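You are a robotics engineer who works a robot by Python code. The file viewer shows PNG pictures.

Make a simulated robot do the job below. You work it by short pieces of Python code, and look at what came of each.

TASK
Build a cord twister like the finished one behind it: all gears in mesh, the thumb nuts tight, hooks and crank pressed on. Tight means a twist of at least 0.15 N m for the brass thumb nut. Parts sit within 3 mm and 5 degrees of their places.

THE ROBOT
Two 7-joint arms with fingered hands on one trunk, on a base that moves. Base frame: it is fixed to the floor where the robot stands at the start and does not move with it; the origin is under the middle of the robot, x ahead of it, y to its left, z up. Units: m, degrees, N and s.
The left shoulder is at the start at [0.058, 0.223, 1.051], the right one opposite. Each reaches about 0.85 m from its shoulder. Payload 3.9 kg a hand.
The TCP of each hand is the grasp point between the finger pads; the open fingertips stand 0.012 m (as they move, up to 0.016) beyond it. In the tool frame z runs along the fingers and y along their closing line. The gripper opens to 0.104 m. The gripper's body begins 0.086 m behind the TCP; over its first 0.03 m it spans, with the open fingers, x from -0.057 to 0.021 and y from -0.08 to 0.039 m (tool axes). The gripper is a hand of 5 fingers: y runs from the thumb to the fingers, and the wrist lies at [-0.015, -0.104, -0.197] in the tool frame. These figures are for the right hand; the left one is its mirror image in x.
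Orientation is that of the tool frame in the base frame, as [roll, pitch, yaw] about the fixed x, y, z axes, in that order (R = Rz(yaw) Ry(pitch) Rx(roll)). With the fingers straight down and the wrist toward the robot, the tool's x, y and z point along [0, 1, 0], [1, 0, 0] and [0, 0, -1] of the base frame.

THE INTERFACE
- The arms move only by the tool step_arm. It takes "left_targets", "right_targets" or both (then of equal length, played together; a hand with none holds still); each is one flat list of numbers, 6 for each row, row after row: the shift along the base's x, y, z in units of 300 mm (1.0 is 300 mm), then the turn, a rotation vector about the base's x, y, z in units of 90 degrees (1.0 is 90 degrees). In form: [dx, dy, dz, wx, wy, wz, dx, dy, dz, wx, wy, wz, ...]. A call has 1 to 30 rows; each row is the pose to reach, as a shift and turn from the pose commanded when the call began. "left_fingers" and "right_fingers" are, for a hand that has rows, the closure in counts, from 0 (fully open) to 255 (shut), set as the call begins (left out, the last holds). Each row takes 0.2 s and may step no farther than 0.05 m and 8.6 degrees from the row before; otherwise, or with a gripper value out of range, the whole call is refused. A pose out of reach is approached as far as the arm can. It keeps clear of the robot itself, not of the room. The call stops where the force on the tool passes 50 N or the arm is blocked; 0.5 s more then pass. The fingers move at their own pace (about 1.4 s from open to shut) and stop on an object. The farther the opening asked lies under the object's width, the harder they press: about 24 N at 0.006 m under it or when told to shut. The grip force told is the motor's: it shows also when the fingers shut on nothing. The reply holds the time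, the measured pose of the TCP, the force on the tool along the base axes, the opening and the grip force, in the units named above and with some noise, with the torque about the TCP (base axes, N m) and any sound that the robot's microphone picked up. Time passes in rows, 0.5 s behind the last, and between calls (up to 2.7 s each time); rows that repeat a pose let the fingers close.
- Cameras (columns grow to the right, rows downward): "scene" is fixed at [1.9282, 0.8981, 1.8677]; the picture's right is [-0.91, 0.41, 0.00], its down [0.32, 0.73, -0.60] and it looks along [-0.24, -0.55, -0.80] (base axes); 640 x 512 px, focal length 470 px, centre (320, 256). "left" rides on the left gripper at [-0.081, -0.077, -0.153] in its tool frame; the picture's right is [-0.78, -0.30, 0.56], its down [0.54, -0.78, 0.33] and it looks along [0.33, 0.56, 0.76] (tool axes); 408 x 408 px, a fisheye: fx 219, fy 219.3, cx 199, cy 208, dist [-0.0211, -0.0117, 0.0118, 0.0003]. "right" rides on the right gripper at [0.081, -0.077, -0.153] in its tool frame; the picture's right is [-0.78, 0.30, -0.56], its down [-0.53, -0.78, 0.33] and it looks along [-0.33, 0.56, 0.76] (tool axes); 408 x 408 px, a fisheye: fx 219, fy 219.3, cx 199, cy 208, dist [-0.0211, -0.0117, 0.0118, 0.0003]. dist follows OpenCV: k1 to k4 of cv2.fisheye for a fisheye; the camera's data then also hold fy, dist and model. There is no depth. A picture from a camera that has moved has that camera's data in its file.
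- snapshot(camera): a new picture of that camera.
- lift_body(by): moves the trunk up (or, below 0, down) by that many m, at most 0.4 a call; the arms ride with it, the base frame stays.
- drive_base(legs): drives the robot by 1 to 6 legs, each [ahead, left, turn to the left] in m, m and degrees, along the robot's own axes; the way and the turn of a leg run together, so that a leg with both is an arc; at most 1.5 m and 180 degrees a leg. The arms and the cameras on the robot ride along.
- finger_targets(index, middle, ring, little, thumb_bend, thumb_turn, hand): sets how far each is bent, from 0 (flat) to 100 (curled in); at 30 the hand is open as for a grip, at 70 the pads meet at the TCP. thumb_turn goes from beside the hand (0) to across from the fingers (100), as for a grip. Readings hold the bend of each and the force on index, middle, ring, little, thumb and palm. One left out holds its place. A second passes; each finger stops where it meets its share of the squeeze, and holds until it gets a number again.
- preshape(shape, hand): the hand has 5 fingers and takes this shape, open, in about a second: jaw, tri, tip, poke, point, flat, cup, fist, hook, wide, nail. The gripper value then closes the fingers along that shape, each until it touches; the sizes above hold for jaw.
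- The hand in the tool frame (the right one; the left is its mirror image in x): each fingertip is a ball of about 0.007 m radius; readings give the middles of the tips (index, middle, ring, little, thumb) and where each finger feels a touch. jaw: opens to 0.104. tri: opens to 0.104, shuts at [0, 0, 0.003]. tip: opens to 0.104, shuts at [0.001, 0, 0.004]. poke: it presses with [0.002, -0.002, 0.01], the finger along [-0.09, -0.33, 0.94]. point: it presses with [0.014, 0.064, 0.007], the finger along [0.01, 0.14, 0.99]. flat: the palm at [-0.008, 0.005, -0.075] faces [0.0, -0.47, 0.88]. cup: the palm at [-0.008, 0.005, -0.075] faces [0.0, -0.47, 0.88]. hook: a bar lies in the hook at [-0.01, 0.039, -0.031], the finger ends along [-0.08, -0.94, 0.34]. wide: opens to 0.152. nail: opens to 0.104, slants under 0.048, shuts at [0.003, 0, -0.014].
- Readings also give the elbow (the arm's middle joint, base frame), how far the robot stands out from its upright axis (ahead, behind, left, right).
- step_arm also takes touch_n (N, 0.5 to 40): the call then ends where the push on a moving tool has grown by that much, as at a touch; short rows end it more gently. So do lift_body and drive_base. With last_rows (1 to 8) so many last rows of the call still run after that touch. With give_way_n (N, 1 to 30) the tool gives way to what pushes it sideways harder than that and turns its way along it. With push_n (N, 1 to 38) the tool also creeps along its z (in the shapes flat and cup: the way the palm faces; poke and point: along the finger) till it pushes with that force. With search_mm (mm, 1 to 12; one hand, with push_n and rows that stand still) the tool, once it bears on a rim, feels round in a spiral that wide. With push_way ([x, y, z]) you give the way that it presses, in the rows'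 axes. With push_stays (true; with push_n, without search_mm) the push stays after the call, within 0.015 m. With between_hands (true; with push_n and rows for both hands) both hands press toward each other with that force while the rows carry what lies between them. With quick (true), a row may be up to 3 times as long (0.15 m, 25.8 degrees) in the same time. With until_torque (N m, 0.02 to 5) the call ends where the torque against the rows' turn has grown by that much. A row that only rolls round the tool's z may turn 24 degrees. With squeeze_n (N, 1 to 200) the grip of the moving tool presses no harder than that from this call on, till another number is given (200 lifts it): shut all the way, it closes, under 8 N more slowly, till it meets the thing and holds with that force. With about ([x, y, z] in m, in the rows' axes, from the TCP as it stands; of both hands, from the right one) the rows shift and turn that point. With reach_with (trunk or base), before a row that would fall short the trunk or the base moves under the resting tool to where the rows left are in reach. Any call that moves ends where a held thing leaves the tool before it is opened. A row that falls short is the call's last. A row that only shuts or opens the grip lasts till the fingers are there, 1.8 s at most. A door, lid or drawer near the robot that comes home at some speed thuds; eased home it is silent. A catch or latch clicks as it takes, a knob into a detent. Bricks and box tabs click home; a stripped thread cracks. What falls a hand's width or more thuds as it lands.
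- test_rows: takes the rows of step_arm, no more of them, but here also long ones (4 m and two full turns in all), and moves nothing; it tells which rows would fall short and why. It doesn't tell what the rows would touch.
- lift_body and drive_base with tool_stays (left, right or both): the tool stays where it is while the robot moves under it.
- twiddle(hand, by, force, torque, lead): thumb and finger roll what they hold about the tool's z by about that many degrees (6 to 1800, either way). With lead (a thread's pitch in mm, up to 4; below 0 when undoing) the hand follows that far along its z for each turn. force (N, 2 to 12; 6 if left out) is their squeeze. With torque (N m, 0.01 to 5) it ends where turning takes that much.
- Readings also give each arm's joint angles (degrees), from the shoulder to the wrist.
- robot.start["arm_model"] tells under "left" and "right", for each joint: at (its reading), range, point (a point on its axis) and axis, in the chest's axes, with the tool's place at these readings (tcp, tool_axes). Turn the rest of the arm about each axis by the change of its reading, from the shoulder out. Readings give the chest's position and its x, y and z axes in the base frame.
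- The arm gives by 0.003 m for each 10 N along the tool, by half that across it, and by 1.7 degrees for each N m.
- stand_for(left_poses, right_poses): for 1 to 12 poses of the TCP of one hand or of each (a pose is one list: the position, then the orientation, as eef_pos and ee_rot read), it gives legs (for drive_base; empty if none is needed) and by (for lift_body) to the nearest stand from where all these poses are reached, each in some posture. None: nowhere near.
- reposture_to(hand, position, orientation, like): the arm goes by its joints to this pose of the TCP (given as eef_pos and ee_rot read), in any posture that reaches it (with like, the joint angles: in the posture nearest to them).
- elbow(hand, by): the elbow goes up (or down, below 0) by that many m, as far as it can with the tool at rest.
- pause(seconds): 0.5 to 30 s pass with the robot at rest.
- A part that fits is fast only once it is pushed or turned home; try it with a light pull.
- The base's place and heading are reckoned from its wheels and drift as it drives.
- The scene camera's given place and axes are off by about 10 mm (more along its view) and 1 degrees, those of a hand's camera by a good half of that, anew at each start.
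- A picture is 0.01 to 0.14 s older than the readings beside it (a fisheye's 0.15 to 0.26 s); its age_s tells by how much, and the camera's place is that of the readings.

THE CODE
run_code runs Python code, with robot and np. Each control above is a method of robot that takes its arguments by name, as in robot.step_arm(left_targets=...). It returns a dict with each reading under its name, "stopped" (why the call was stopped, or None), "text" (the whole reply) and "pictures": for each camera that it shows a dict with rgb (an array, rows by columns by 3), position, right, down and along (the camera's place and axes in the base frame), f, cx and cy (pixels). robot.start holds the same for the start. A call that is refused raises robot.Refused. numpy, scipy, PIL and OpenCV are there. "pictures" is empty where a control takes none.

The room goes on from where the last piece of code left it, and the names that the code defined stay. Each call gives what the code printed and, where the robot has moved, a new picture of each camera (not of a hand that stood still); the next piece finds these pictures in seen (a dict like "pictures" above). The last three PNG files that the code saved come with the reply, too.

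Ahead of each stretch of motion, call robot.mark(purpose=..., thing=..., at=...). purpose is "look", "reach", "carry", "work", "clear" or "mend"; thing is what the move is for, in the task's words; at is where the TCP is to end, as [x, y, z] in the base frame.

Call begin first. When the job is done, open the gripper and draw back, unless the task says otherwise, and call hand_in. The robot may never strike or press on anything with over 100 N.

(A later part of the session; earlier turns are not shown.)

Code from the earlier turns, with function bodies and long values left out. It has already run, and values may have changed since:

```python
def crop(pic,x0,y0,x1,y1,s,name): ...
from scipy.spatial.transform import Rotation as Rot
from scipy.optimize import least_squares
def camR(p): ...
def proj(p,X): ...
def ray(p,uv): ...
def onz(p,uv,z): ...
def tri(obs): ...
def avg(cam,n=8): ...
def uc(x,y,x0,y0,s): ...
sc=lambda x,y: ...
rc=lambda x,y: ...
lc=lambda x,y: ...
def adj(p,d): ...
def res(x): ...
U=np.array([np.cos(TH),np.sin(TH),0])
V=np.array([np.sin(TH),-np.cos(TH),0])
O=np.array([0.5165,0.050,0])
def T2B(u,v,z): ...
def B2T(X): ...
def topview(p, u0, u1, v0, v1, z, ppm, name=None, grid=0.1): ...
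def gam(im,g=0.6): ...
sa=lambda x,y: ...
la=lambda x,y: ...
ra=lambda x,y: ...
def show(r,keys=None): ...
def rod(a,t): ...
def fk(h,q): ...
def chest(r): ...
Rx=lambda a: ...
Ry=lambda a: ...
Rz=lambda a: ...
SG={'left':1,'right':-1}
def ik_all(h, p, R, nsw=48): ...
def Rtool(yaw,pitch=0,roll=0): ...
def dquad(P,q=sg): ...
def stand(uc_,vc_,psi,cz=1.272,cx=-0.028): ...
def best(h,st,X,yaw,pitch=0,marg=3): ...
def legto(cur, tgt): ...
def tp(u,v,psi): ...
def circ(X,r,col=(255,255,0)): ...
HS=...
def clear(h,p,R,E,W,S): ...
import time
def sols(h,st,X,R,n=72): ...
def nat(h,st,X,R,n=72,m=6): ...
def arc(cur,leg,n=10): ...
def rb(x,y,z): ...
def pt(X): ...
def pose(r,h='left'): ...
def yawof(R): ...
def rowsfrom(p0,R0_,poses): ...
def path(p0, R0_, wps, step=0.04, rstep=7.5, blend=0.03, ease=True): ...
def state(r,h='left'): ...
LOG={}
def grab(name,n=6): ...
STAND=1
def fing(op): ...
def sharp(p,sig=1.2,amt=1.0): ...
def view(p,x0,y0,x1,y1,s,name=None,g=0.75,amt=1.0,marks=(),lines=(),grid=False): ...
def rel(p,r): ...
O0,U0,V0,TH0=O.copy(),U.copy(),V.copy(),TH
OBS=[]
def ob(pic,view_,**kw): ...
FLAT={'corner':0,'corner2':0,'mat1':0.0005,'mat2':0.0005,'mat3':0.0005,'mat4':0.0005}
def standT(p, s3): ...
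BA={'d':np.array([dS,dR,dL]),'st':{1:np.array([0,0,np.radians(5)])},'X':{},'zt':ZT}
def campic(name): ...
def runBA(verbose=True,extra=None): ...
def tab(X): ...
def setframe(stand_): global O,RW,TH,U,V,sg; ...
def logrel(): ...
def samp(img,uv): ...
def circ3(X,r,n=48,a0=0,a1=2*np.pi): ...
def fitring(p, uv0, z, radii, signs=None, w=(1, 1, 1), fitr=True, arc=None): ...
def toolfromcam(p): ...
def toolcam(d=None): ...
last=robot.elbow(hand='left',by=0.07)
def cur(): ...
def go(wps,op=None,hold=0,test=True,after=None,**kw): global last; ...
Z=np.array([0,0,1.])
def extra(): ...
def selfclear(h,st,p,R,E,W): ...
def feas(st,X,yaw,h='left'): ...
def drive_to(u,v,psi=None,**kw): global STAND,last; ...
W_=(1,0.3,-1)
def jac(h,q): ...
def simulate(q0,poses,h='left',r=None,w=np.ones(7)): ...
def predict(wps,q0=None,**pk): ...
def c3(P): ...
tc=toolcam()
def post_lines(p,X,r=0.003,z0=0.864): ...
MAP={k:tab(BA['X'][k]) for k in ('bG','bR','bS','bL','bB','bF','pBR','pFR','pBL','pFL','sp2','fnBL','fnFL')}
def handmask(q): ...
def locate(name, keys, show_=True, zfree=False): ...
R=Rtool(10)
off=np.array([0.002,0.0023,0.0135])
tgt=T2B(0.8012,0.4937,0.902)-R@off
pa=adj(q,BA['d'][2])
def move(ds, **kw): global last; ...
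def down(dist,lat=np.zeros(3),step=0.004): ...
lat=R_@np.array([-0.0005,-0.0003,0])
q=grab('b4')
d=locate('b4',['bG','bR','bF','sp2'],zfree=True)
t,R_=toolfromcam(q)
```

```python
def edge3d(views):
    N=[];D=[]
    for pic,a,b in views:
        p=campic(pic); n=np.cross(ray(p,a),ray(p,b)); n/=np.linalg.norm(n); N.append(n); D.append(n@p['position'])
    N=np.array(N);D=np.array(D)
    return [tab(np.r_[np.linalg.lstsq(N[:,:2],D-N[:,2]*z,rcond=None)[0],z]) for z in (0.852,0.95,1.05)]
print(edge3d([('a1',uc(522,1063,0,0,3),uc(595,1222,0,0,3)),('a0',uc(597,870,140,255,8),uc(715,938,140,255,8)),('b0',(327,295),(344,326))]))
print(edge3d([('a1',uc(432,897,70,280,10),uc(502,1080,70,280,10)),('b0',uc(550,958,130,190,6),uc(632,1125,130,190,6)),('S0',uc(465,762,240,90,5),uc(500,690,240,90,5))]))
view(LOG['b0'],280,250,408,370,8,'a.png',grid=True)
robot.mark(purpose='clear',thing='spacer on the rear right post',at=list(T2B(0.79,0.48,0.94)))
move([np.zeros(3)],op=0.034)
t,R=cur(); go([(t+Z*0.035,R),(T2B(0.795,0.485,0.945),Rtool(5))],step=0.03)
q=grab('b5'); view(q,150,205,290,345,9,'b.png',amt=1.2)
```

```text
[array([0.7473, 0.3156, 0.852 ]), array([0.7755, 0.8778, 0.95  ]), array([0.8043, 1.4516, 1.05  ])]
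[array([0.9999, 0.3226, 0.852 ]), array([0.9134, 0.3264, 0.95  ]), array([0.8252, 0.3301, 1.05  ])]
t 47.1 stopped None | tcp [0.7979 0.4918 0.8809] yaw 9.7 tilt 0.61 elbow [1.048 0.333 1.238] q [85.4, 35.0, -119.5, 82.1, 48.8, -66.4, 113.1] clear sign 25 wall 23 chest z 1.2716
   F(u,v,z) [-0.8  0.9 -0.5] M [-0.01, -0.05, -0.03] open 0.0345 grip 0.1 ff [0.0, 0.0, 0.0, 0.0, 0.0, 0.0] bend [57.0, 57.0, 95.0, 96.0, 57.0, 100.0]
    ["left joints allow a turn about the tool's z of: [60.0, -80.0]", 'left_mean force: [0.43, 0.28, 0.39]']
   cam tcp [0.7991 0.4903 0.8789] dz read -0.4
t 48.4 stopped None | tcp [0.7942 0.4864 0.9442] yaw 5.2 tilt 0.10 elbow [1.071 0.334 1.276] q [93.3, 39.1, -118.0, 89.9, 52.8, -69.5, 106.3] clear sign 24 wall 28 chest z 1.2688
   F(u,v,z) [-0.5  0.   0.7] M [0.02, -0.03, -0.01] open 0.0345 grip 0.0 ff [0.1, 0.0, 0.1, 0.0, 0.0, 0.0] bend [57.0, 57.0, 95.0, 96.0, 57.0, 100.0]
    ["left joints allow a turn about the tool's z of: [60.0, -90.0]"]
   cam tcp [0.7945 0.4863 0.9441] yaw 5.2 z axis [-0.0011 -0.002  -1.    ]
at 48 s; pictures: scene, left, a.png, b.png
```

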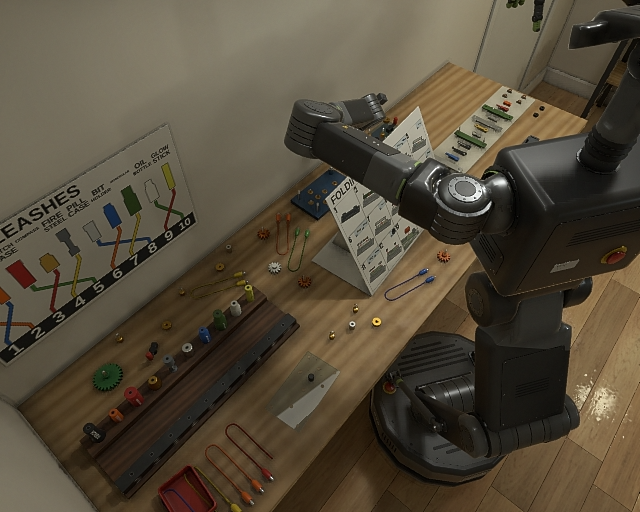

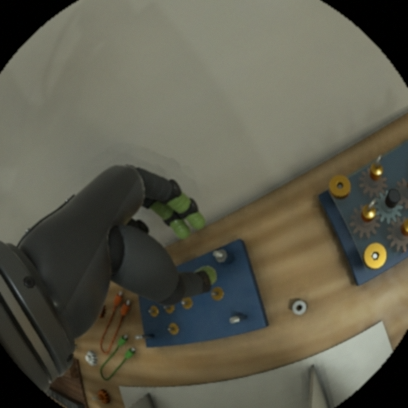

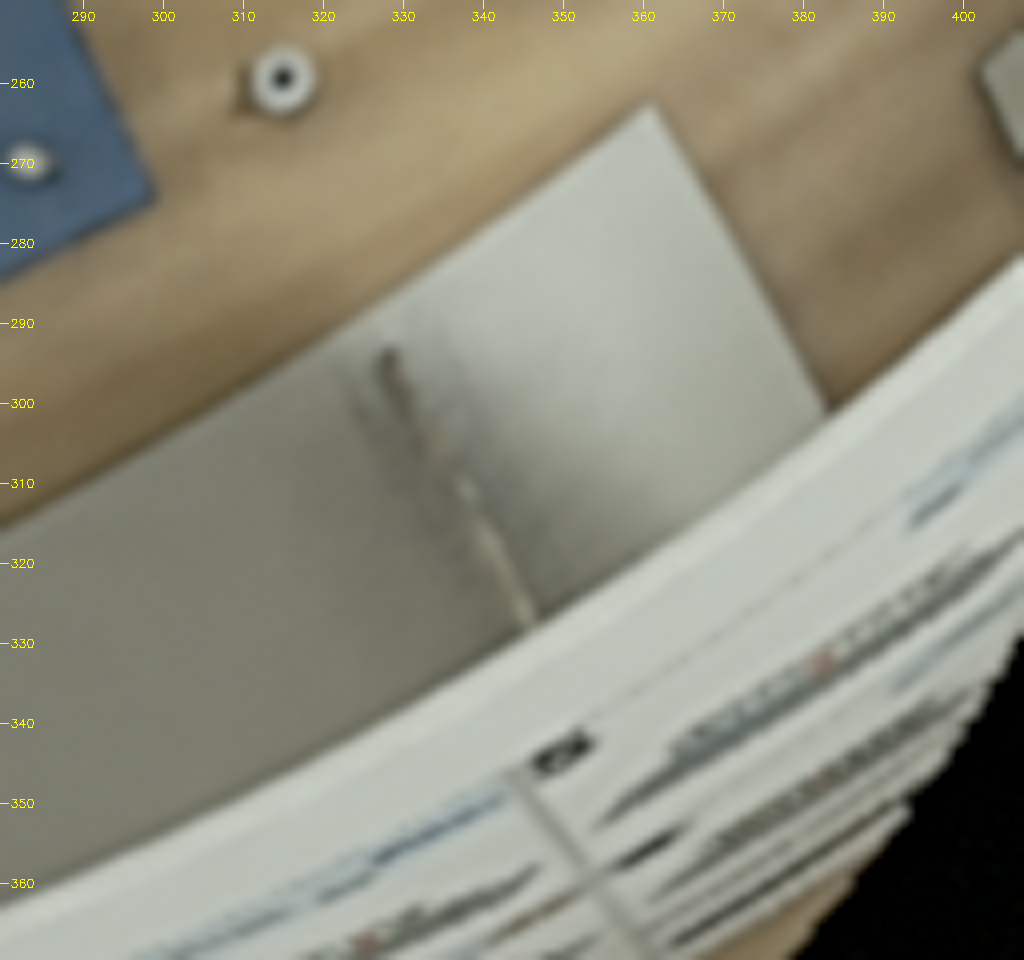

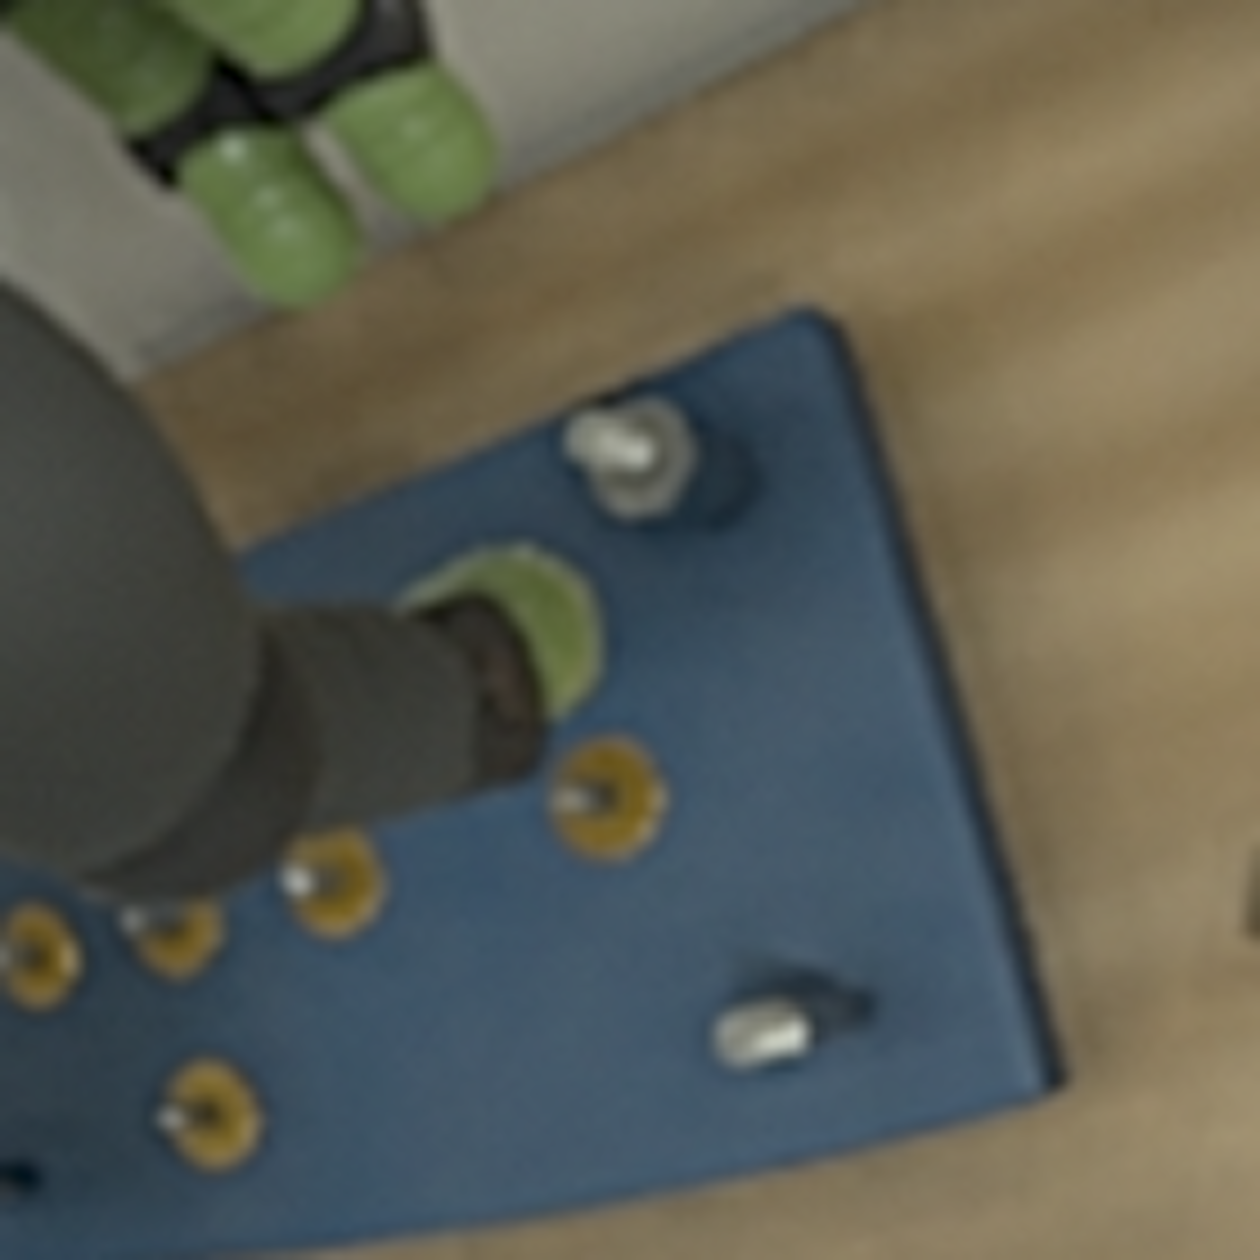

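```python
e1=np.array([0.422,-0.031]); e1/=np.linalg.norm(e1); nB=U0*e1[0]+V0*e1[1]
def ongus(pic,uv,X0):
    p=campic(pic); d_=ray(p,uv); return tab(p['position']+d_*((X0-p['position'])@nB)/(d_@nB))
fR=onz(campic('b0'),(328,293),0.853); fL=onz(campic('b0'),uc(550,955,130,190,6),0.853); print(tab(fR),tab(fL))
print(ongus('a1',uc(345,1175,0,0,3),fR),ongus('a1',uc(430,1120,0,0,3),fR),ongus('S0',uc(500,690,240,90,5),fL))
view(LOG['a1'],60,335,240,408,7,'a.png',grid=True)
view(LOG['a8'],60,310,240,408,7,'b.png',grid=True)
```

```text
[0.7473 0.3432 0.853 ] [0.9981 0.3224 0.853 ]
[0.7437 0.2952 1.0201] [0.7453 0.3166 0.9497] [0.9967 0.3029 0.9287]
at 48 s; pictures: a.png, b.png
```

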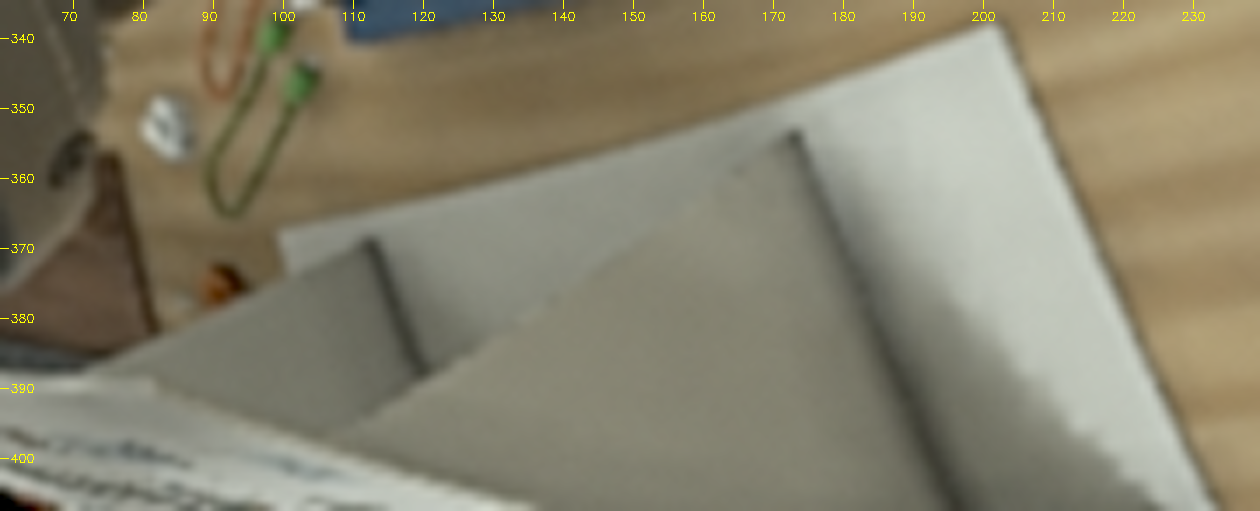

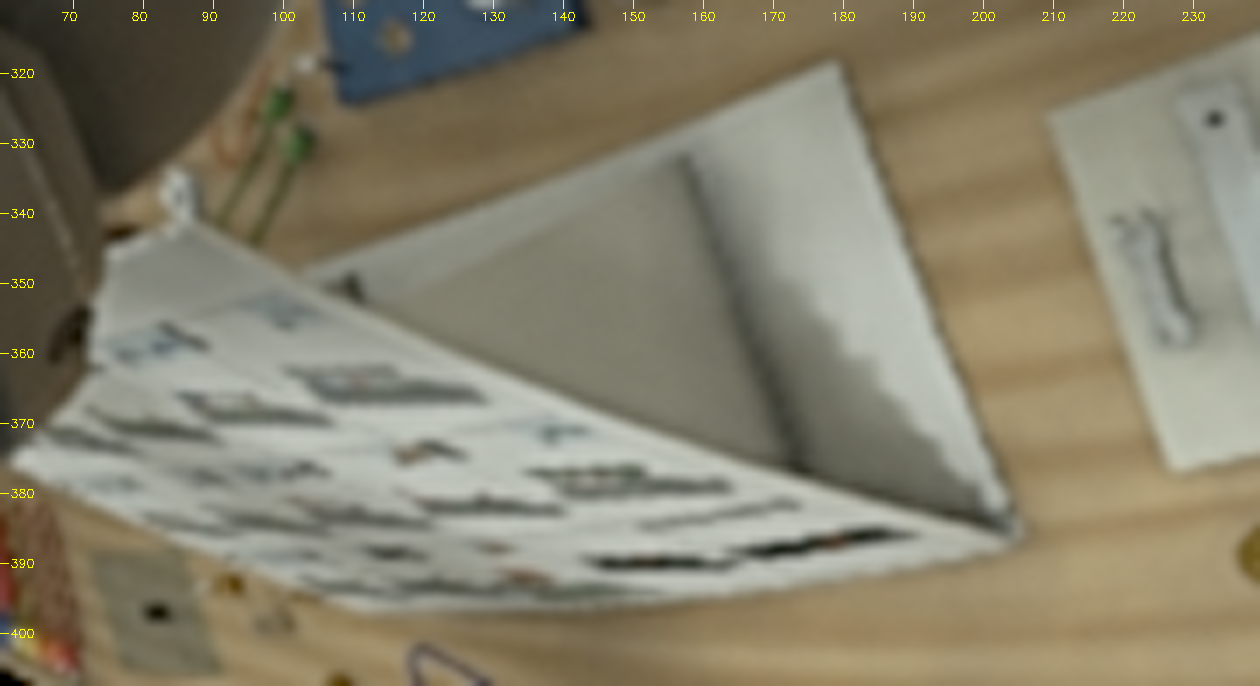

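```python
def dseg(P,a,b):
    e=b-a; t=np.clip((P-a)@e/(e@e),0,1); return np.linalg.norm(P-a-t[:,None]*e,axis=1)
def clear(h,p,R,E,W,S,detail=False):
    H=HS.copy(); H[:,0]*=-SG[h]; P=p+H[:,:3]@R.T; r=H[:,3]
    t=np.linspace(0,1,12)[:,None]; P=np.r_[P,W+(E-W)*t,E+(S-E)*t]; r=np.r_[r,0.038+0.025*t[:,0]**4,np.full(12,0.05)]
    q4=[T2B(0.649,0.171,0.851),T2B(1.071,0.140,0.851),T2B(1.079,0.289,1.115),T2B(0.660,0.321,1.115)]
    d_=np.minimum.reduce([dquad(P,q4),dseg(P,T2B(0.747,0.344,0.853),T2B(0.743,0.284,1.06)),dseg(P,T2B(0.998,0.323,0.853),T2B(0.994,0.265,1.06))])-r
    w=0.555-(P-O)@V-r
    if detail: return d_,w
    return d_.min(),w.min()
TRI=np.array([0.0,-0.0003,0])
R=Rtool(-90); c=T2B(0.7425,0.4123,0)-R@TRI
wp=[(T2B(0.78,0.455,0.955),Rtool(-45)),(c+Z*0.93,R),(c+Z*0.887,R)]
o=predict(wp); 
for x in o: print(np.round(x[0]),np.round(x[1],3),np.round(np.array(x[2])*1e3))
o=predict(wp+[(c+Z*0.8635,R),(c+Z*0.92,R),(T2B(0.8014,0.4217,0.92),R),(T2B(0.8014,0.4217,0.878),R)])
```

```text
pred: min sign -5 wall 28 maxerr 0.0001 end q [  83.   43. -114.   80.  112.  -27.  -34.] elbow [1.094 0.331 1.231] end sign 28
[  93.   40. -118.   91.   52.  -67.  104.] [1.075 0.335 1.275] [24. 28.]
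[  94.   42. -119.   93.   50.  -63.   98.] [1.086 0.334 1.278] [24. 30.]
[  95.   44. -120.   95.   49.  -58.   93.] [1.096 0.333 1.28 ] [25. 30.]
[  96.   45. -120.   96.   49.  -53.   87.] [1.106 0.332 1.283] [26. 30.]
[  96.   47. -121.   97.   50.  -48.   80.] [1.114 0.331 1.285] [17. 31.]
[  97.   48. -122.   97.   52.  -43.   72.] [1.12  0.33  1.288] [ 9. 32.]
[  98.   48. -124.   97.   55.  -38.   63.] [1.124 0.329 1.292] [ 3. 35.]
[  99.   48. -125.   96.   60.  -32.   54.] [1.123 0.329 1.295] [-2. 40.]
[ 100.   47. -128.   94.   67.  -27.   42.] [1.118 0.329 1.298] [-5. 46.]
[ 101.   46. -130.   92.   78.  -23.   28.] [1.111 0.33  1.3  ] [-5. 54.]
[  99.   45. -128.   90.   91.  -21.    8.] [1.107 0.331 1.294] [-3. 62.]
[  95.   46. -123.   88.  102.  -24.  -10.] [1.108 0.332 1.278] [ 0. 71.]
[  90.   45. -116.   85.  109.  -28.  -26.] [1.105 0.332 1.26 ] [ 6. 79.]
[  86.   44. -114.   82.  112.  -28.  -32.] [1.098 0.332 1.241] [19. 78.]
[  83.   43. -114.   80.  112.  -27.  -34.] [1.094 0.331 1.231] [28. 78.]
pred: min sign -5 wall 28 maxerr 0.0001 end q [  81.   52. -112.   83.  115.  -28.  -42.] elbow [1.143 0.323 1.227] end sign 44
at 48 s; pictures: none, as the robot has not moved
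```

```python
def handclear(X,R):
    W=X+R@np.array([0.015,-0.1045,-0.197]); d_,w=clear('left',X,R,W,W,W,True); return d_[:len(HS)].min(),w[:len(HS)].min()
def midv(u,z,yaw):
    vs=np.arange(0.40,0.52,0.002); cs=np.array([handclear(T2B(u,v,z),Rtool(yaw)) for v in vs]); i=np.argmax(cs.min(1)); return round(vs[i],3),np.round(cs[i]*1e3)
for z in (0.925,0.95):
    print(z,[(y,midv(0.79,z,y)) for y in (0,-20,-45,-60,-75,-90)])
wp=[(T2B(0.795,0.482,0.925),Rtool(-20)),(T2B(0.785,0.466,0.922),Rtool(-50)),(T2B(0.765,0.445,0.918),Rtool(-75)),(c+Z*0.905,R),(c+Z*0.887,R)]
o=predict(wp,blend=0.015); print([np.round(np.array(x[2])*1e3).tolist() for x in o])
```

```text
0.925 [(0, (np.float64(0.488), array([24., 24.]))), (-20, (np.float64(0.476), array([26., 24.]))), (-45, (np.float64(0.466), array([24., 24.]))), (-60, (np.float64(0.462), array([26., 27.]))), (-75, (np.float64(0.458), array([34., 33.]))), (-90, (np.float64(0.448), array([43., 42.])))]
0.95 [(0, (np.float64(0.484), array([26., 28.]))), (-20, (np.float64(0.472), array([28., 28.]))), (-45, (np.float64(0.47), array([19., 20.]))), (-60, (np.float64(0.468), array([22., 21.]))), (-75, (np.float64(0.462), array([30., 29.]))), (-90, (np.float64(0.452), array([40., 38.])))]
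pred: min sign 21 wall 18 maxerr 0.0001 end q [  84.   43. -115.   80.  113.  -27.  -34.] elbow [1.093 0.332 1.233] end sign 28
[[25.0, 26.0], [25.0, 25.0], [28.0, 21.0], [32.0, 19.0], [36.0, 18.0], [33.0, 19.0], [29.0, 21.0], [27.0, 23.0], [25.0, 27.0], [23.0, 33.0], [23.0, 40.0], [24.0, 50.0], [21.0, 67.0], [22.0, 76.0], [28.0, 78.0]]
at 48 s; pictures: none, as the robot has not moved
```

```python
wp=[(T2B(0.795,0.477,0.925),Rtool(-20)),(T2B(0.785,0.465,0.922),Rtool(-50)),(T2B(0.765,0.447,0.918),Rtool(-75)),(c+Z*0.905,R),(c+Z*0.887,R)]
robot.mark(purpose='reach',thing='second spacer',at=list(c+Z*0.8635))
go(wp,blend=0.015)
q=grab('b6'); pa=adj(q,BA['d'][2])
X=T2B(0.7425,0.4123,0.8685)
view(q,100,150,400,408,4,'a.png',lines=[proj(pa,circ3(X,0.007))],grid=True)
```

```text
t 51.8 stopped None | tcp [0.7419 0.414  0.8883] yaw -90.2 tilt 0.00 elbow [1.1   0.332 1.226] q [79.8, 44.0, -108.6, 79.7, 108.1, -29.4, -32.6] clear sign 29 wall 76 chest z 1.2725
   F(u,v,z) [0.1 0.3 0.4] M [0.02, -0.04, 0.01] open 0.0345 grip 0.1 ff [0.1, 0.1, 0.0, 0.1, 0.1, 0.0] bend [57.0, 57.0, 95.0, 96.0, 57.0, 100.0]
    ["left joints allow a turn about the tool's z of: [80.0, 0.0]"]
   cam tcp [0.7422 0.4145 0.8884] yaw -90.1 z axis [-0.0004  0.002  -1.    ]
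at 52 s; pictures: scene, left, a.png
```

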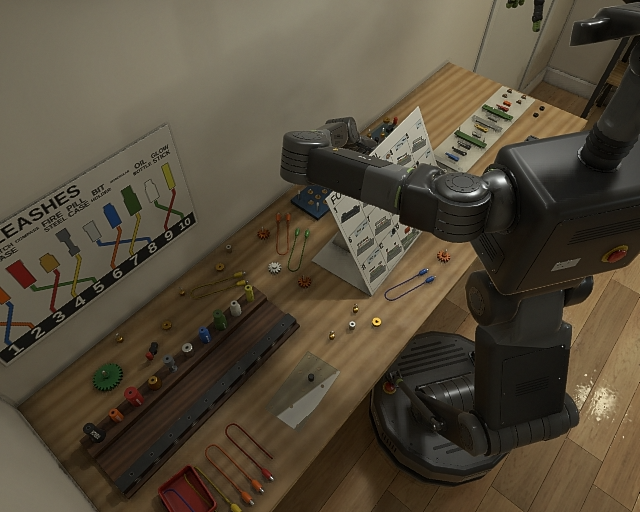

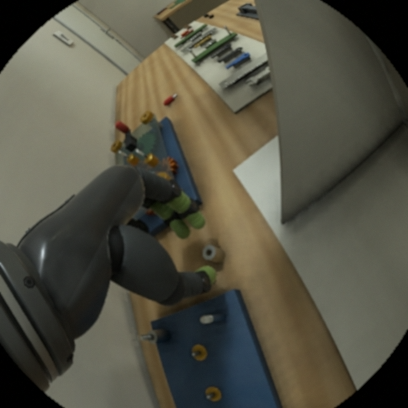

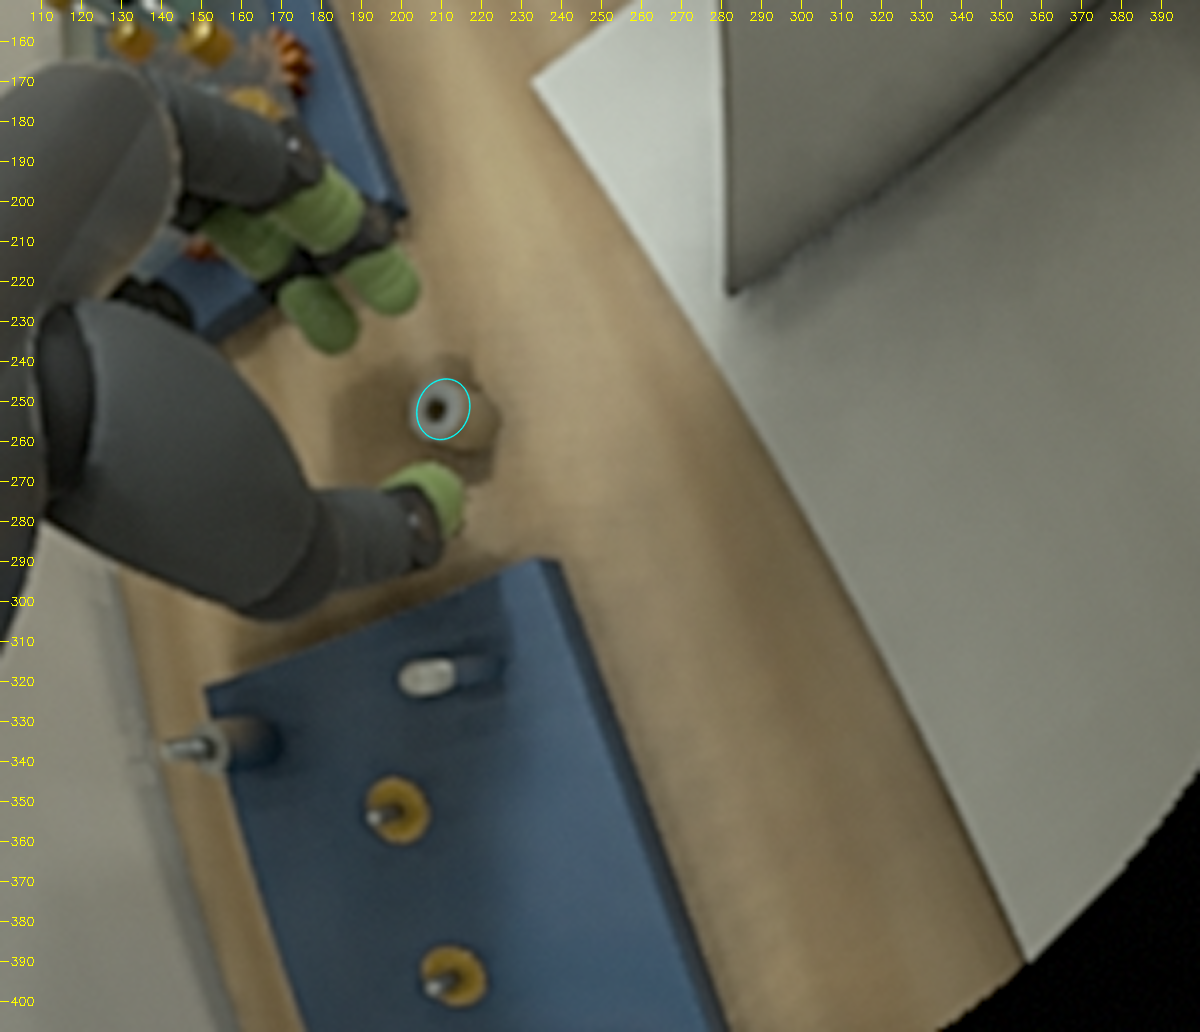

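```python
def addrings(name,keys,d=None):
    q=LOG[name]; p=campic(name)
    for k in keys:
        X=BA['X'][k]; uv0=proj(p,X)
        for it in range(2):
            if k[0]=='b': uv,_,rr=fitring(p,uv0,X[2],[0.008],[-1],w=W_)
            elif k[:2]=='sp': uv,_,rr=fitring(p,uv0,X[2],[0.007,0.003],[-1,1])
            elif k[:2]=='fn': uv,_,rr=fitring(p,uv0,X[2],[0.0108],[-1],w=(1,0.5,-1))
            uv0=uv
        ob(name,None,**{k:uv}); print(name,k,np.round(uv-proj(p,X),2),np.round(rr*1e3,1),end='; ')
    print()
for n_ in ('b2','b3','b4'): addrings(n_,['bG','bR','bF','sp2','fnBL'])
addrings('b5',['bG','bR','bF','bL','sp2','fnBL','fnFL']); addrings('b6',['bG','bR','sp2'])
ob('b6',(100,150,4),sbR=(531,79),sbL=(1030,964))
from scipy.sparse import lil_matrix
BA['pp']={}
def campic(name):
    p=LOG[name]
    if name in BA['pp']:
        e=BA['pp'][name]; q=dict(p); Rr=Rot.from_rotvec(e[3:]).as_matrix(); q['position']=p['position']+e[:3]
        for k in ('right','down','along'): q[k]=Rr@p[k]
        p=q
    return standT(adj(p,BA['d'][p.get('cam',2)]),BA['st'].get(p['stand']))
def runBA2():
    cnt={}
    for pic,k,uv in OBS: cnt.setdefault(k,[]).append((pic,uv))
    ks=[k for k in cnt if len(cnt[k])>1]; sts=sorted({LOG[o[0]]['stand'] for o in OBS}-{0})
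    for k in ks:
        if k not in BA['X']: BA['X'][k]=tri([(campic(pic),uv) for pic,uv in cnt[k]])[0]
    idx={k:i for i,k in enumerate(ks)}
    G={pic:[(idx[k],uv,k) for q,k,uv in OBS if q==pic and k in idx] for pic in sorted({o[0] for o in OBS})}
    G={k:(np.array([g[0] for g in v]),np.array([g[1] for g in v]),np.array([0.5 if LOG[k]['stand']==0 else (0.12 if g[2][0]=='b' and g[2][1]!='l' or g[2][:2]=='sp' else 0.3)*(2 if k in('a0','a1') else 1) for g in v])) for k,v in G.items() if v}
    pps=[k for k in G if k!='S0']; a=19+3*len(sts); b=a+6*len(pps)
    def unpack(x):
        BA['d']=x[:18].reshape(3,6); BA['zt']=x[18]
        for i,s in enumerate(sts): BA['st'][s]=x[19+3*i:22+3*i]
        for i,k in enumerate(pps): BA['pp'][k]=x[a+6*i:a+6*i+6]
        X=x[b:].reshape(-1,3)
        for k in ks: BA['X'][k]=X[idx[k]]
        return X
    def res(x):
        X=unpack(x); out=[]
        for pic,(ii,uv,sg_) in G.items(): out.append(((proj(campic(pic),X[ii])-uv)/sg_[:,None]).ravel())
        out.append([(BA['X'][k][2]-BA['zt']-dz)/0.001 for k,dz in FLAT.items()])
        out.append(BA['d'][0]/np.array([.008,.008,.015,.012,.012,.012]))
        for i in (1,2): out.append(BA['d'][i]/np.array([.004,.004,.006,.007,.007,.007]))
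        out.append((x[a:b].reshape(-1,6)/np.array([.001,.001,.001,.002,.002,.002])).ravel())
        zb=np.array([BA['X'][k][2] for k in ('bG','bR','bS','bL','bB','bF')]); out.append((zb-zb.mean())/0.0001)
        zb=np.array([BA['X'][k][2] for k in ('pBR','pFR','pBL','pFL')]); out.append((zb-zb.mean())/0.0002)
        zb=np.array([BA['X'][k][2] for k in ('fnBR','fnFR','fnBL','fnFL')]); out.append((zb-zb.mean())/0.0002)
        zb=np.array([BA['X'][k][2] for k in ('sp1','sp1b','sp2')]); out.append((zb-zb.mean())/0.0002)
        out.append(extra()); return np.concatenate(out)
    x0=np.r_[BA['d'].ravel(),BA['zt'],np.concatenate([BA['st'][s] for s in sts]),np.concatenate([BA['pp'].get(k,np.zeros(6)) for k in pps]),np.concatenate([BA['X'][k] for k in ks])]
    s=least_squares(res,x0,loss='soft_l1',f_scale=1.5,x_scale=0.001,max_nfev=25); X=unpack(s.x.copy())
    sd=np.sqrt(np.diag(np.linalg.pinv(s.jac.T@s.jac)))
    print('cost %.1f n %d zt %.4f'%(s.cost,len(s.fun),BA['zt'])); print('dL',BA['d'][2],'sd',sd[12:18])
    for pic,(ii,uv,_) in G.items():
        e=proj(campic(pic),X[ii])-uv; print(pic,'rms %.2f'%np.sqrt((e**2).mean()),np.round(BA['pp'].get(pic,np.zeros(6))*1e3,1),{ks[i]:np.round(x,1) for i,x in zip(ii,e) if np.abs(x).max()>0.6})
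t0=time.time(); runBA2(); setframe(STAND); print(time.time()-t0, extra())
for k in ('bG','bR','bS','bL','bB','bF','pBR','pFR','pBL','pFL','sp2','fnBL','fnFL'): MAP[k]=tab(BA['X'][k]); print(k,MAP[k])
```

```text
b2 bG [ 1.51 -0.65] [7.8]; b2 bR [ 1.72 -0.54] [8.]; b2 bF [ 1.96 -0.8 ] [8.1]; b2 sp2 [ 0.13 -1.26] [6.9 2.7]; b2 fnBL [-1.09  1.47] [10.6]; 
b3 bG [-0.41  0.94] [7.9]; b3 bR [-0.41  0.94] [8.2]; b3 bF [-0.27  0.68] [8.3]; b3 sp2 [-0.54  1.33] [7.  2.8]; b3 fnBL [0.02 1.21] [10.8]; 
b4 bG [0.37 1.07] [8.]; b4 bR [0.29 1.08] [8.3]; b4 bF [0.72 0.73] [8.2]; b4 sp2 [-0.18  1.08] [6.9 2.9]; b4 fnBL [-0.05  1.79] [10.7]; 
b5 bG [-0.09 -0.69] [7.9]; b5 bR [ 0.13 -0.31] [7.8]; b5 bF [ 0.1  -0.66] [8.2]; b5 bL [ 0.11 -0.51] [8.4]; b5 sp2 [-0.4  -0.61] [6.9 2.6]; b5 fnBL [-0.68 -0.08] [10.8]; b5 fnFL [-0.77 -0.51] [10.6]; 
b6 bG [-1.29 -0.9 ] [8.1]; b6 bR [-1.3  -1.43] [8.1]; b6 sp2 [-1.51  0.37] [7.  2.7]; 
cost 636.6 n 432 zt 0.8503
dL [ 0.0019 -0.0002  0.0027 -0.0027  0.0004 -0.0087] sd [0.0006 0.0007 0.0015 0.0026 0.0021 0.0032]
L0 rms 0.32 [-0.1  0.2  0.2  2.  -1.3  0.7] {'mat1': array([0.1, 0.9]), 'signtop1': array([ 0.1, -0.7])}
R0 rms 0.13 [ 0.1  0.2  0.1 -0.   0.1  0.1] {}
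S0 rms 0.19 [0. 0. 0. 0. 0. 0.] {}
a0 rms 0.29 [-0.2 -0.4 -0.6 -1.5 -0.  -0.7] {'mat4': array([0.2, 0.7]), 'mat3': array([-0.2, -0.7]), 'mat1': array([-0.7,  0.7])}
a1 rms 4.43 [ 0.8  0.4 -0.2 -0.8 -0.4  0.9] {'sbL': array([ 22.7, -12.2]), 'sbR': array([ 0.7, -0.4])}
a2 rms 0.08 [-0.5  0.  -0.3  0.4  0.1  0.1] {}
a4 rms 0.00 [ 0.2  0.5 -0.1  0.3 -0.1  0.1] {}
a5 rms 0.00 [-0.3  0.2 -0.3  0.2  0.3  0. ] {}
a6 rms 0.01 [ 0.1 -0.8  0.3 -0.5 -0.2 -0.3] {}
b0 rms 5.63 [ 1.2  0.2  0.1 -1.1 -1.  -0.7] {'sbL': array([ 25.8, -20.3])}
b1 rms 0.05 [ 0.4 -0.2 -0.3  0.   0.1 -0.4] {}
b2 rms 0.05 [-0.2  0.4  3.   0.3 -0.4 -0.2] {}
b3 rms 0.02 [ 0.2 -1.  -0.9 -0.8  0.1 -0. ] {}
b4 rms 0.04 [ 0.1 -0.9 -0.   0.  -0.3 -1. ] {}
b5 rms 0.07 [-0.   0.4  0.3 -0.1  0.2 -0.1] {}
b6 rms 17.55 [-2.   0.8  1.4  9.7 -2.9  2.3] {'sbL': array([ 0.9, 55.5])}
9.764266014099121 [ 1.2144  0.4228  0.8187 -0.8848 -0.9099  2.1583  0.9107]
bG [0.8294 0.4565 0.8662]
bR [0.8749 0.457  0.8662]
bS [0.905  0.4573 0.8662]
bL [0.9354 0.4577 0.8662]
bB [0.9045 0.4878 0.8662]
bF [0.9056 0.4271 0.8662]
pBR [0.8028 0.4926 0.8971]
pFR [0.8039 0.4205 0.8971]
pBL [0.9472 0.4942 0.8971]
pFL [0.9465 0.422  0.8971]
sp2 [0.7439 0.411  0.8694]
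fnBL [0.6604 0.4956 0.9002]
fnFL [0.6607 0.4235 0.9002]
at 52 s; pictures: none, as the robot has not moved
```

```python
OBS[:]=[o for o in OBS if not(o[0]=='b6' and o[1]=='sbL')]; del BA['X']['sbL']; BA['pp']['b6']=np.zeros(6)
runBA2(); setframe(STAND); print(extra())
for k in ('bG','bR','bS','bL','bB','bF','pBR','pFR','pBL','pFL','sp2','fnBL','fnFL'): MAP[k]=tab(BA['X'][k]); print(k,MAP[k])
tc=toolcam()
d=locate('b6',['bG','bR','sp2'],zfree=True); t,R_=toolfromcam(LOG['b6']); print('sp2 top in tool',R_.T@(T2B(*MAP['sp2'])+d-t))
for n_ in ('b2','b3','b4'):
    d=locate(n_,['bG','bR','bF','sp2'],False,zfree=True); t,R_=toolfromcam(LOG[n_]); print(n_,'post in tool',R_.T@(T2B(*MAP['pBR'])+d-t))
for k,uv in (('a7',uc(427,589,150,190,10)),('b2',uc(398,408,150,205,10)),('b3',uc(410,415,150,205,10))):
    print(k,'tips circle',c3(LOG[k]['tips'][[0,1,4]]),'top',onz(tc,uv,-0.004),onz(tc,uv,-0.006))
```

```text
cost 39.7 n 430 zt 0.8500
dL [ 0.0028  0.0003  0.0033 -0.0004 -0.0019 -0.0067] sd [0.0006 0.0007 0.0012 0.0025 0.0021 0.0031]
L0 rms 0.30 [-0.1 -0.2  0.1  0.2 -0.4  0.4] {'mat1': array([0.1, 0.8]), 'signtop1': array([ 0.3, -0.7])}
R0 rms 0.13 [ 0.1  0.2  0.   0.   0.1 -0.3] {}
S0 rms 0.21 [0. 0. 0. 0. 0. 0.] {'sbL': array([-0.8, -0.2])}
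a0 rms 0.25 [-0.2  0.1 -0.5  0.   0.2 -0.7] {'mat1': array([-0.6,  0.6])}
a1 rms 0.23 [ 0.9  0.2 -0.5 -0.5  0.2  1. ] {}
a2 rms 0.08 [-0.6 -0.3 -0.4  0.2  0.2 -0.2] {}
a4 rms 0.00 [ 0.3  0.4 -0.   0.2 -0.2  0.1] {}
a5 rms 0.00 [-0.4  0.3 -0.3  0.2  0.4  0.1] {}
a6 rms 0.01 [ 0.  -0.7  0.2 -0.4 -0.1 -0.3] {}
b0 rms 0.09 [ 0.5  0.1  0.3 -0.2 -1.1 -0.2] {}
b1 rms 0.05 [ 0.2 -0.3 -0.5 -0.   0.2 -0.1] {}
b2 rms 0.06 [-0.2  0.3  2.8  0.3 -0.2  0.1] {}
b3 rms 0.02 [ 0.1 -1.1 -1.1 -0.9  0.3  0.3] {}
b4 rms 0.05 [ 0.1 -1.1 -0.2 -0.1  0.  -0.7] {}
b5 rms 0.06 [-0.2  0.3  0.2 -0.   0.4  0.3] {}
b6 rms 0.03 [-0.7  2.4  0.6  0.8  0.1 -0.2] {}
[ 0.4885  0.5056  0.0975 -0.7177 -1.6216  2.4528  0.3622]
bG [0.8284 0.4606 0.8652]
bR [0.8739 0.4612 0.8652]
bS [0.9041 0.4617 0.8652]
bL [0.9346 0.4622 0.8652]
bB [0.9036 0.4922 0.8652]
bF [0.9047 0.4313 0.8652]
pBR [0.8016 0.4967 0.8959]
pFR [0.8028 0.4244 0.896 ]
pBL [0.9463 0.4989 0.8959]
pFL [0.9458 0.4265 0.896 ]
sp2 [0.7429 0.4148 0.8682]
fnBL [0.659  0.4992 0.8988]
fnFL [0.6596 0.427  0.8988]
map shift (u,v,z) mm [-0.21  2.65 -0.53] {'bG': ([0.03, -0.03], np.float64(8.2)), 'bR': ([-0.02, 0.03], np.float64(8.3)), 'sp2': ([-0.0, 0.0], np.float64(7.1))}
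sp2 top in tool [-0.0004  0.0006  0.0208]
b2 post in tool [0.0007 0.0012 0.0227]
b3 post in tool [0.0013 0.0021 0.0056]
b4 post in tool [ 0.001   0.0019 -0.0168]
a7 tips circle (array([-0.   , -0.002]), np.float64(0.012605680844645846)) top [ 0.0008 -0.0004 -0.004 ] [-0.0003 -0.0014 -0.006 ]
b2 tips circle (array([0.0026, 0.001 ]), np.float64(0.012158398966021179)) top [ 0.0026  0.0036 -0.004 ] [ 0.0014  0.0025 -0.006 ]
b3 tips circle (array([0.002 , 0.0001]), np.float64(0.012080437919718311)) top [ 0.0017  0.0024 -0.004 ] [ 0.0005  0.0013 -0.006 ]
at 52 s; pictures: none, as the robot has not moved
```

```python
t,R=cur(); lat=R@np.array([-0.0007,0,0]); lat[2]=0
move([lat-Z*0.010,lat-Z*0.020,lat-Z*0.0245])
q=grab('b7',4); pa=adj(q,BA['d'][2]); d=locate('b7',['bG','sp2'],zfree=True); t,R_=toolfromcam(q); e=R_.T@(T2B(*MAP['sp2'])+d-t); print('sp2 top in tool',e)
assert np.hypot(e[0],e[1])<0.003
move([np.zeros(3)],left_fingers=255,squeeze_n=5); print(last['left_fingertips'])
q=grab('b8'); view(q,160,205,250,295,12,'a.png',amt=1.2)
```

```text
t 53.4 stopped None | tcp [0.7442 0.4162 0.8642] yaw -90.1 tilt 0.00 elbow [1.099 0.325 1.208] q [76.2, 42.7, -107.4, 77.0, 108.4, -28.0, -35.0] clear sign 35 wall 74 chest z 1.2725
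   F(u,v,z) [0.6 0.2 0. ] M [-0.01, -0.02, -0.01] open 0.0345 grip 0.0 ff [0.0, 0.0, 0.0, 0.0, 0.0, 0.0] bend [57.0, 57.0, 95.0, 96.0, 57.0, 100.0]
    ["left joints allow a turn about the tool's z of: [70.0, 0.0]"]
   cam tcp [0.7441 0.4155 0.8633] dz read -24.1
map shift (u,v,z) mm [ 0.66 -0.13  0.74] {'bG': ([0.2, 0.01], np.float64(8.3)), 'sp2': ([-0.19, -0.01], np.float64(7.2))}
sp2 top in tool [-0.0008  0.0005 -0.0056]
t 55.3 stopped None | tcp [0.7442 0.4163 0.8643] yaw -90.1 tilt 0.00 elbow [1.099 0.325 1.208] q [76.2, 42.7, -107.4, 77.0, 108.4, -28.0, -35.0] clear sign 36 wall 74 chest z 1.2725
   F(u,v,z) [-0.7  0.1  0.2] M [-0.03, 0.03, 0.0] open 0.0054 grip 2.7 ff [2.0, 1.4, 0.0, 0.0, 2.9, 0.0] bend [67.0, 69.0, 98.0, 99.0, 66.0, 100.0]
    ["left joints allow a turn about the tool's z of: [70.0, 0.0]", 'left_mean force: [-0.03, 0.05, 0.09]', 'left_touch: [[-0.0048, 0.0049, 0.0036], [0.0059, 0.0037, 0.0041], -, -, [-0.0017, -0.0071, 0.0028]]']
   cam tcp [0.7442 0.4156 0.8635] dz read 0.1
[[-0.0099, 0.0115, 0.0053], [0.0084, 0.008, 0.0042], [0.0249, -0.0077, -0.0595], [0.0362, -0.0079, -0.0657], [-0.0006, -0.0131, 0.0036]]
at 55 s; pictures: scene, left, a.png
```

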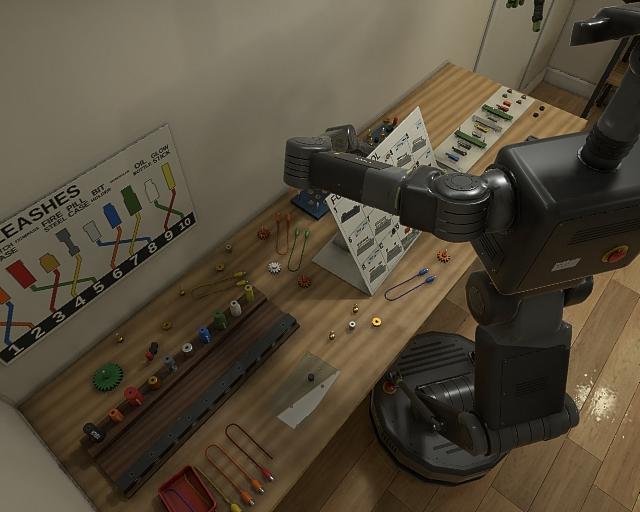

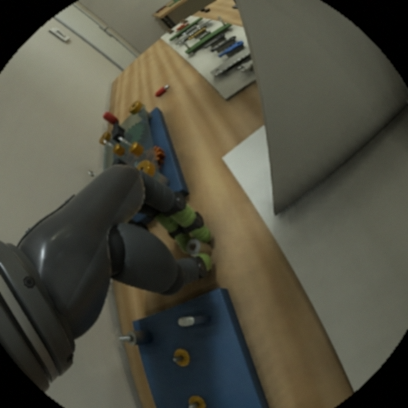

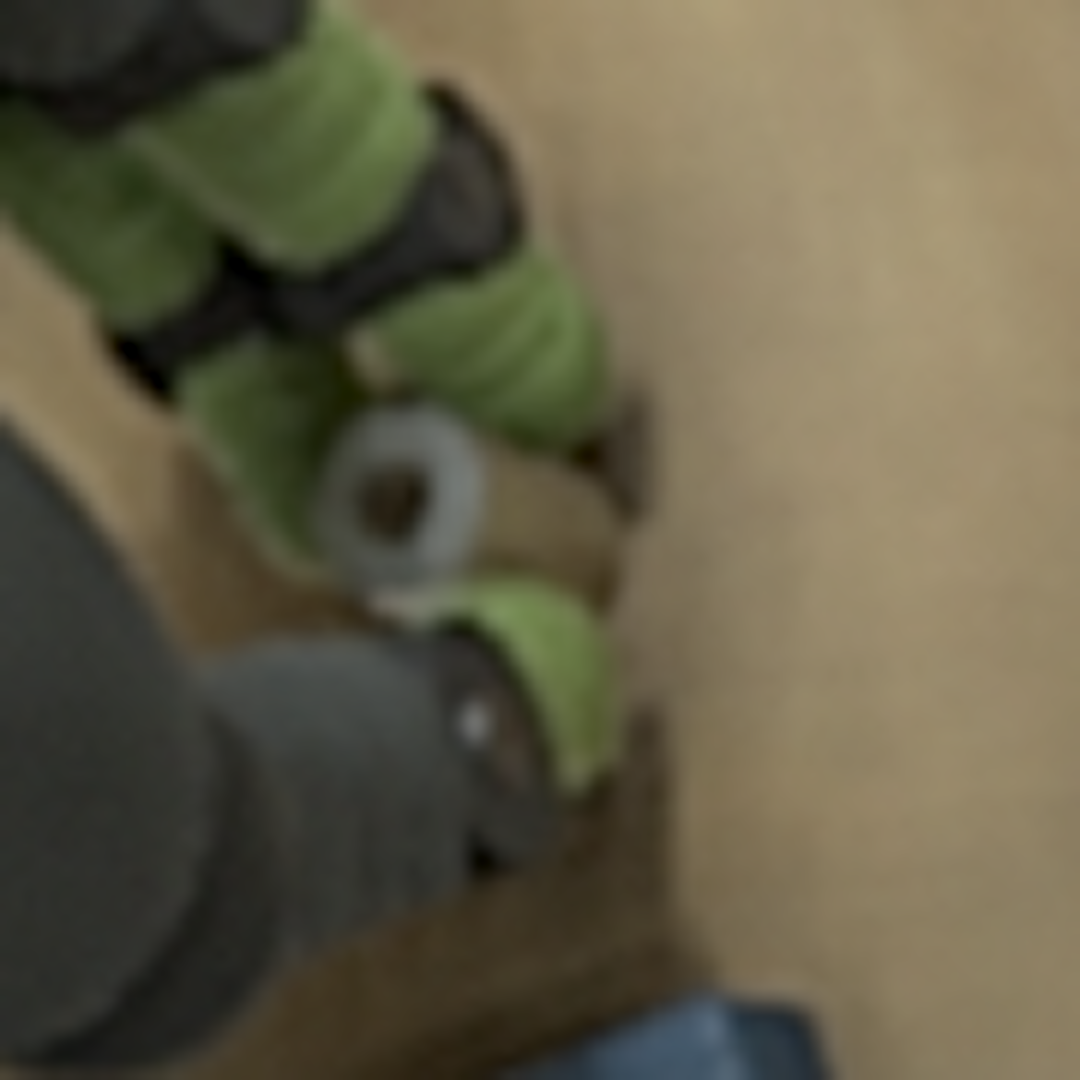

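```python
def inhand_spacer(name,ztop,guess=(193,246.5)):
    q=LOG[name]; c=dict(tc); c['rgbf']=q['rgbf']
    uv,X,rr=fitring(c,guess,ztop,[0.007,0.003],[-1,1],w=(0,0,1),fitr=False); return uv,X
print(inhand_spacer('b8',-0.005))
robot.mark(purpose='carry',thing='second spacer to the front right post',at=list(T2B(*MAP['pFR'][:2],0.878)))
t,R=cur(); R=Rtool(-90); off=np.array([0.0,0.001,0.0135]); tgt=T2B(*MAP['pFR'][:2],0.902)-R@off
go([(t+Z*0.02,R),(t+Z*0.058+U*0.012,R),(tgt+Z*0.006-U*0.008,R),(tgt,R)],step=0.02,blend=0.012); print(last['left_fingertips'])
def overlay(name,d,keys,extra_=(),box=(150,205,290,345,9),fn='a.png'):
    q=LOG[name]; pa=adj(q,BA['d'][2]); L=list(extra_)
    for k in keys:
        X=T2B(*MAP[k])+d
        if k[0]=='p': L+=post_lines(pa,X,z0=X[2]-0.031)
        elif k[0]=='b': L+=[proj(pa,circ3(X,0.008))]
    view(q,*box,fn,amt=1.2,lines=L)
def toolcyl(c,r,zs,col=(255,255,0)): return [(proj(tc,circ3([c[0],c[1],z],r)),col) for z in zs]
q=grab('b9'); uv,X=inhand_spacer('b9',-0.005); print('spacer',uv,X)
d=locate('b9',['bG','bR','bF','bS'],zfree=True); t,R_=toolfromcam(q); print('post in tool',R_.T@(T2B(*MAP['pFR'])+d-t))
overlay('b9',d,['pFR','pBR','bG','bR'],toolcyl(X,0.007,(-0.005,0.0135)))
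```

```text
(array([192.8341, 246.9591]), array([-0.0007,  0.    , -0.005 ]))
t 57.2 stopped None | tcp [0.8027 0.4254 0.9174] yaw -90.1 tilt 0.10 elbow [1.156 0.321 1.241] q [82.4, 54.5, -108.2, 86.9, 110.1, -32.5, -37.2] clear sign 28 wall 64 chest z 1.2748
   F(u,v,z) [ 0.  -0.4  0.8] M [0.03, 0.04, 0.0] open 0.0068 grip 4.7 ff [2.5, 2.3, 0.0, 0.0, 3.9, 0.0] bend [69.0, 69.0, 100.0, 100.0, 66.0, 100.0]
    ["left joints allow a turn about the tool's z of: [140.0, -10.0]", 'left_touch: [[-0.0043, 0.0061, 0.0049], [0.0061, 0.0041, 0.0045], -, -, [-0.0003, -0.0057, 0.0021]]']
   cam tcp [0.804  0.4256 0.9166] yaw -90.0 z axis [-0.0024  0.0015 -1.    ]
[[-0.0079, 0.0096, 0.0038], [0.0084, 0.008, 0.0042], [0.0259, -0.0047, -0.0642], [0.0363, -0.0061, -0.0687], [-0.0004, -0.0122, 0.003]]
spacer [191.6694 245.8955] [ 0.0001  0.0014 -0.005 ]
map shift (u,v,z) mm [1.01 1.07 1.53] {'bG': ([-0.03, -0.01], np.float64(8.4)), 'bR': ([0.05, -0.0], np.float64(8.3)), 'bF': ([-0.04, 0.12], np.float64(8.2)), 'bS': ([0.03, -0.12], np.float64(8.3))}
post in tool [-0.      0.0002  0.0191]
at 57 s; pictures: scene, left, a.png
```

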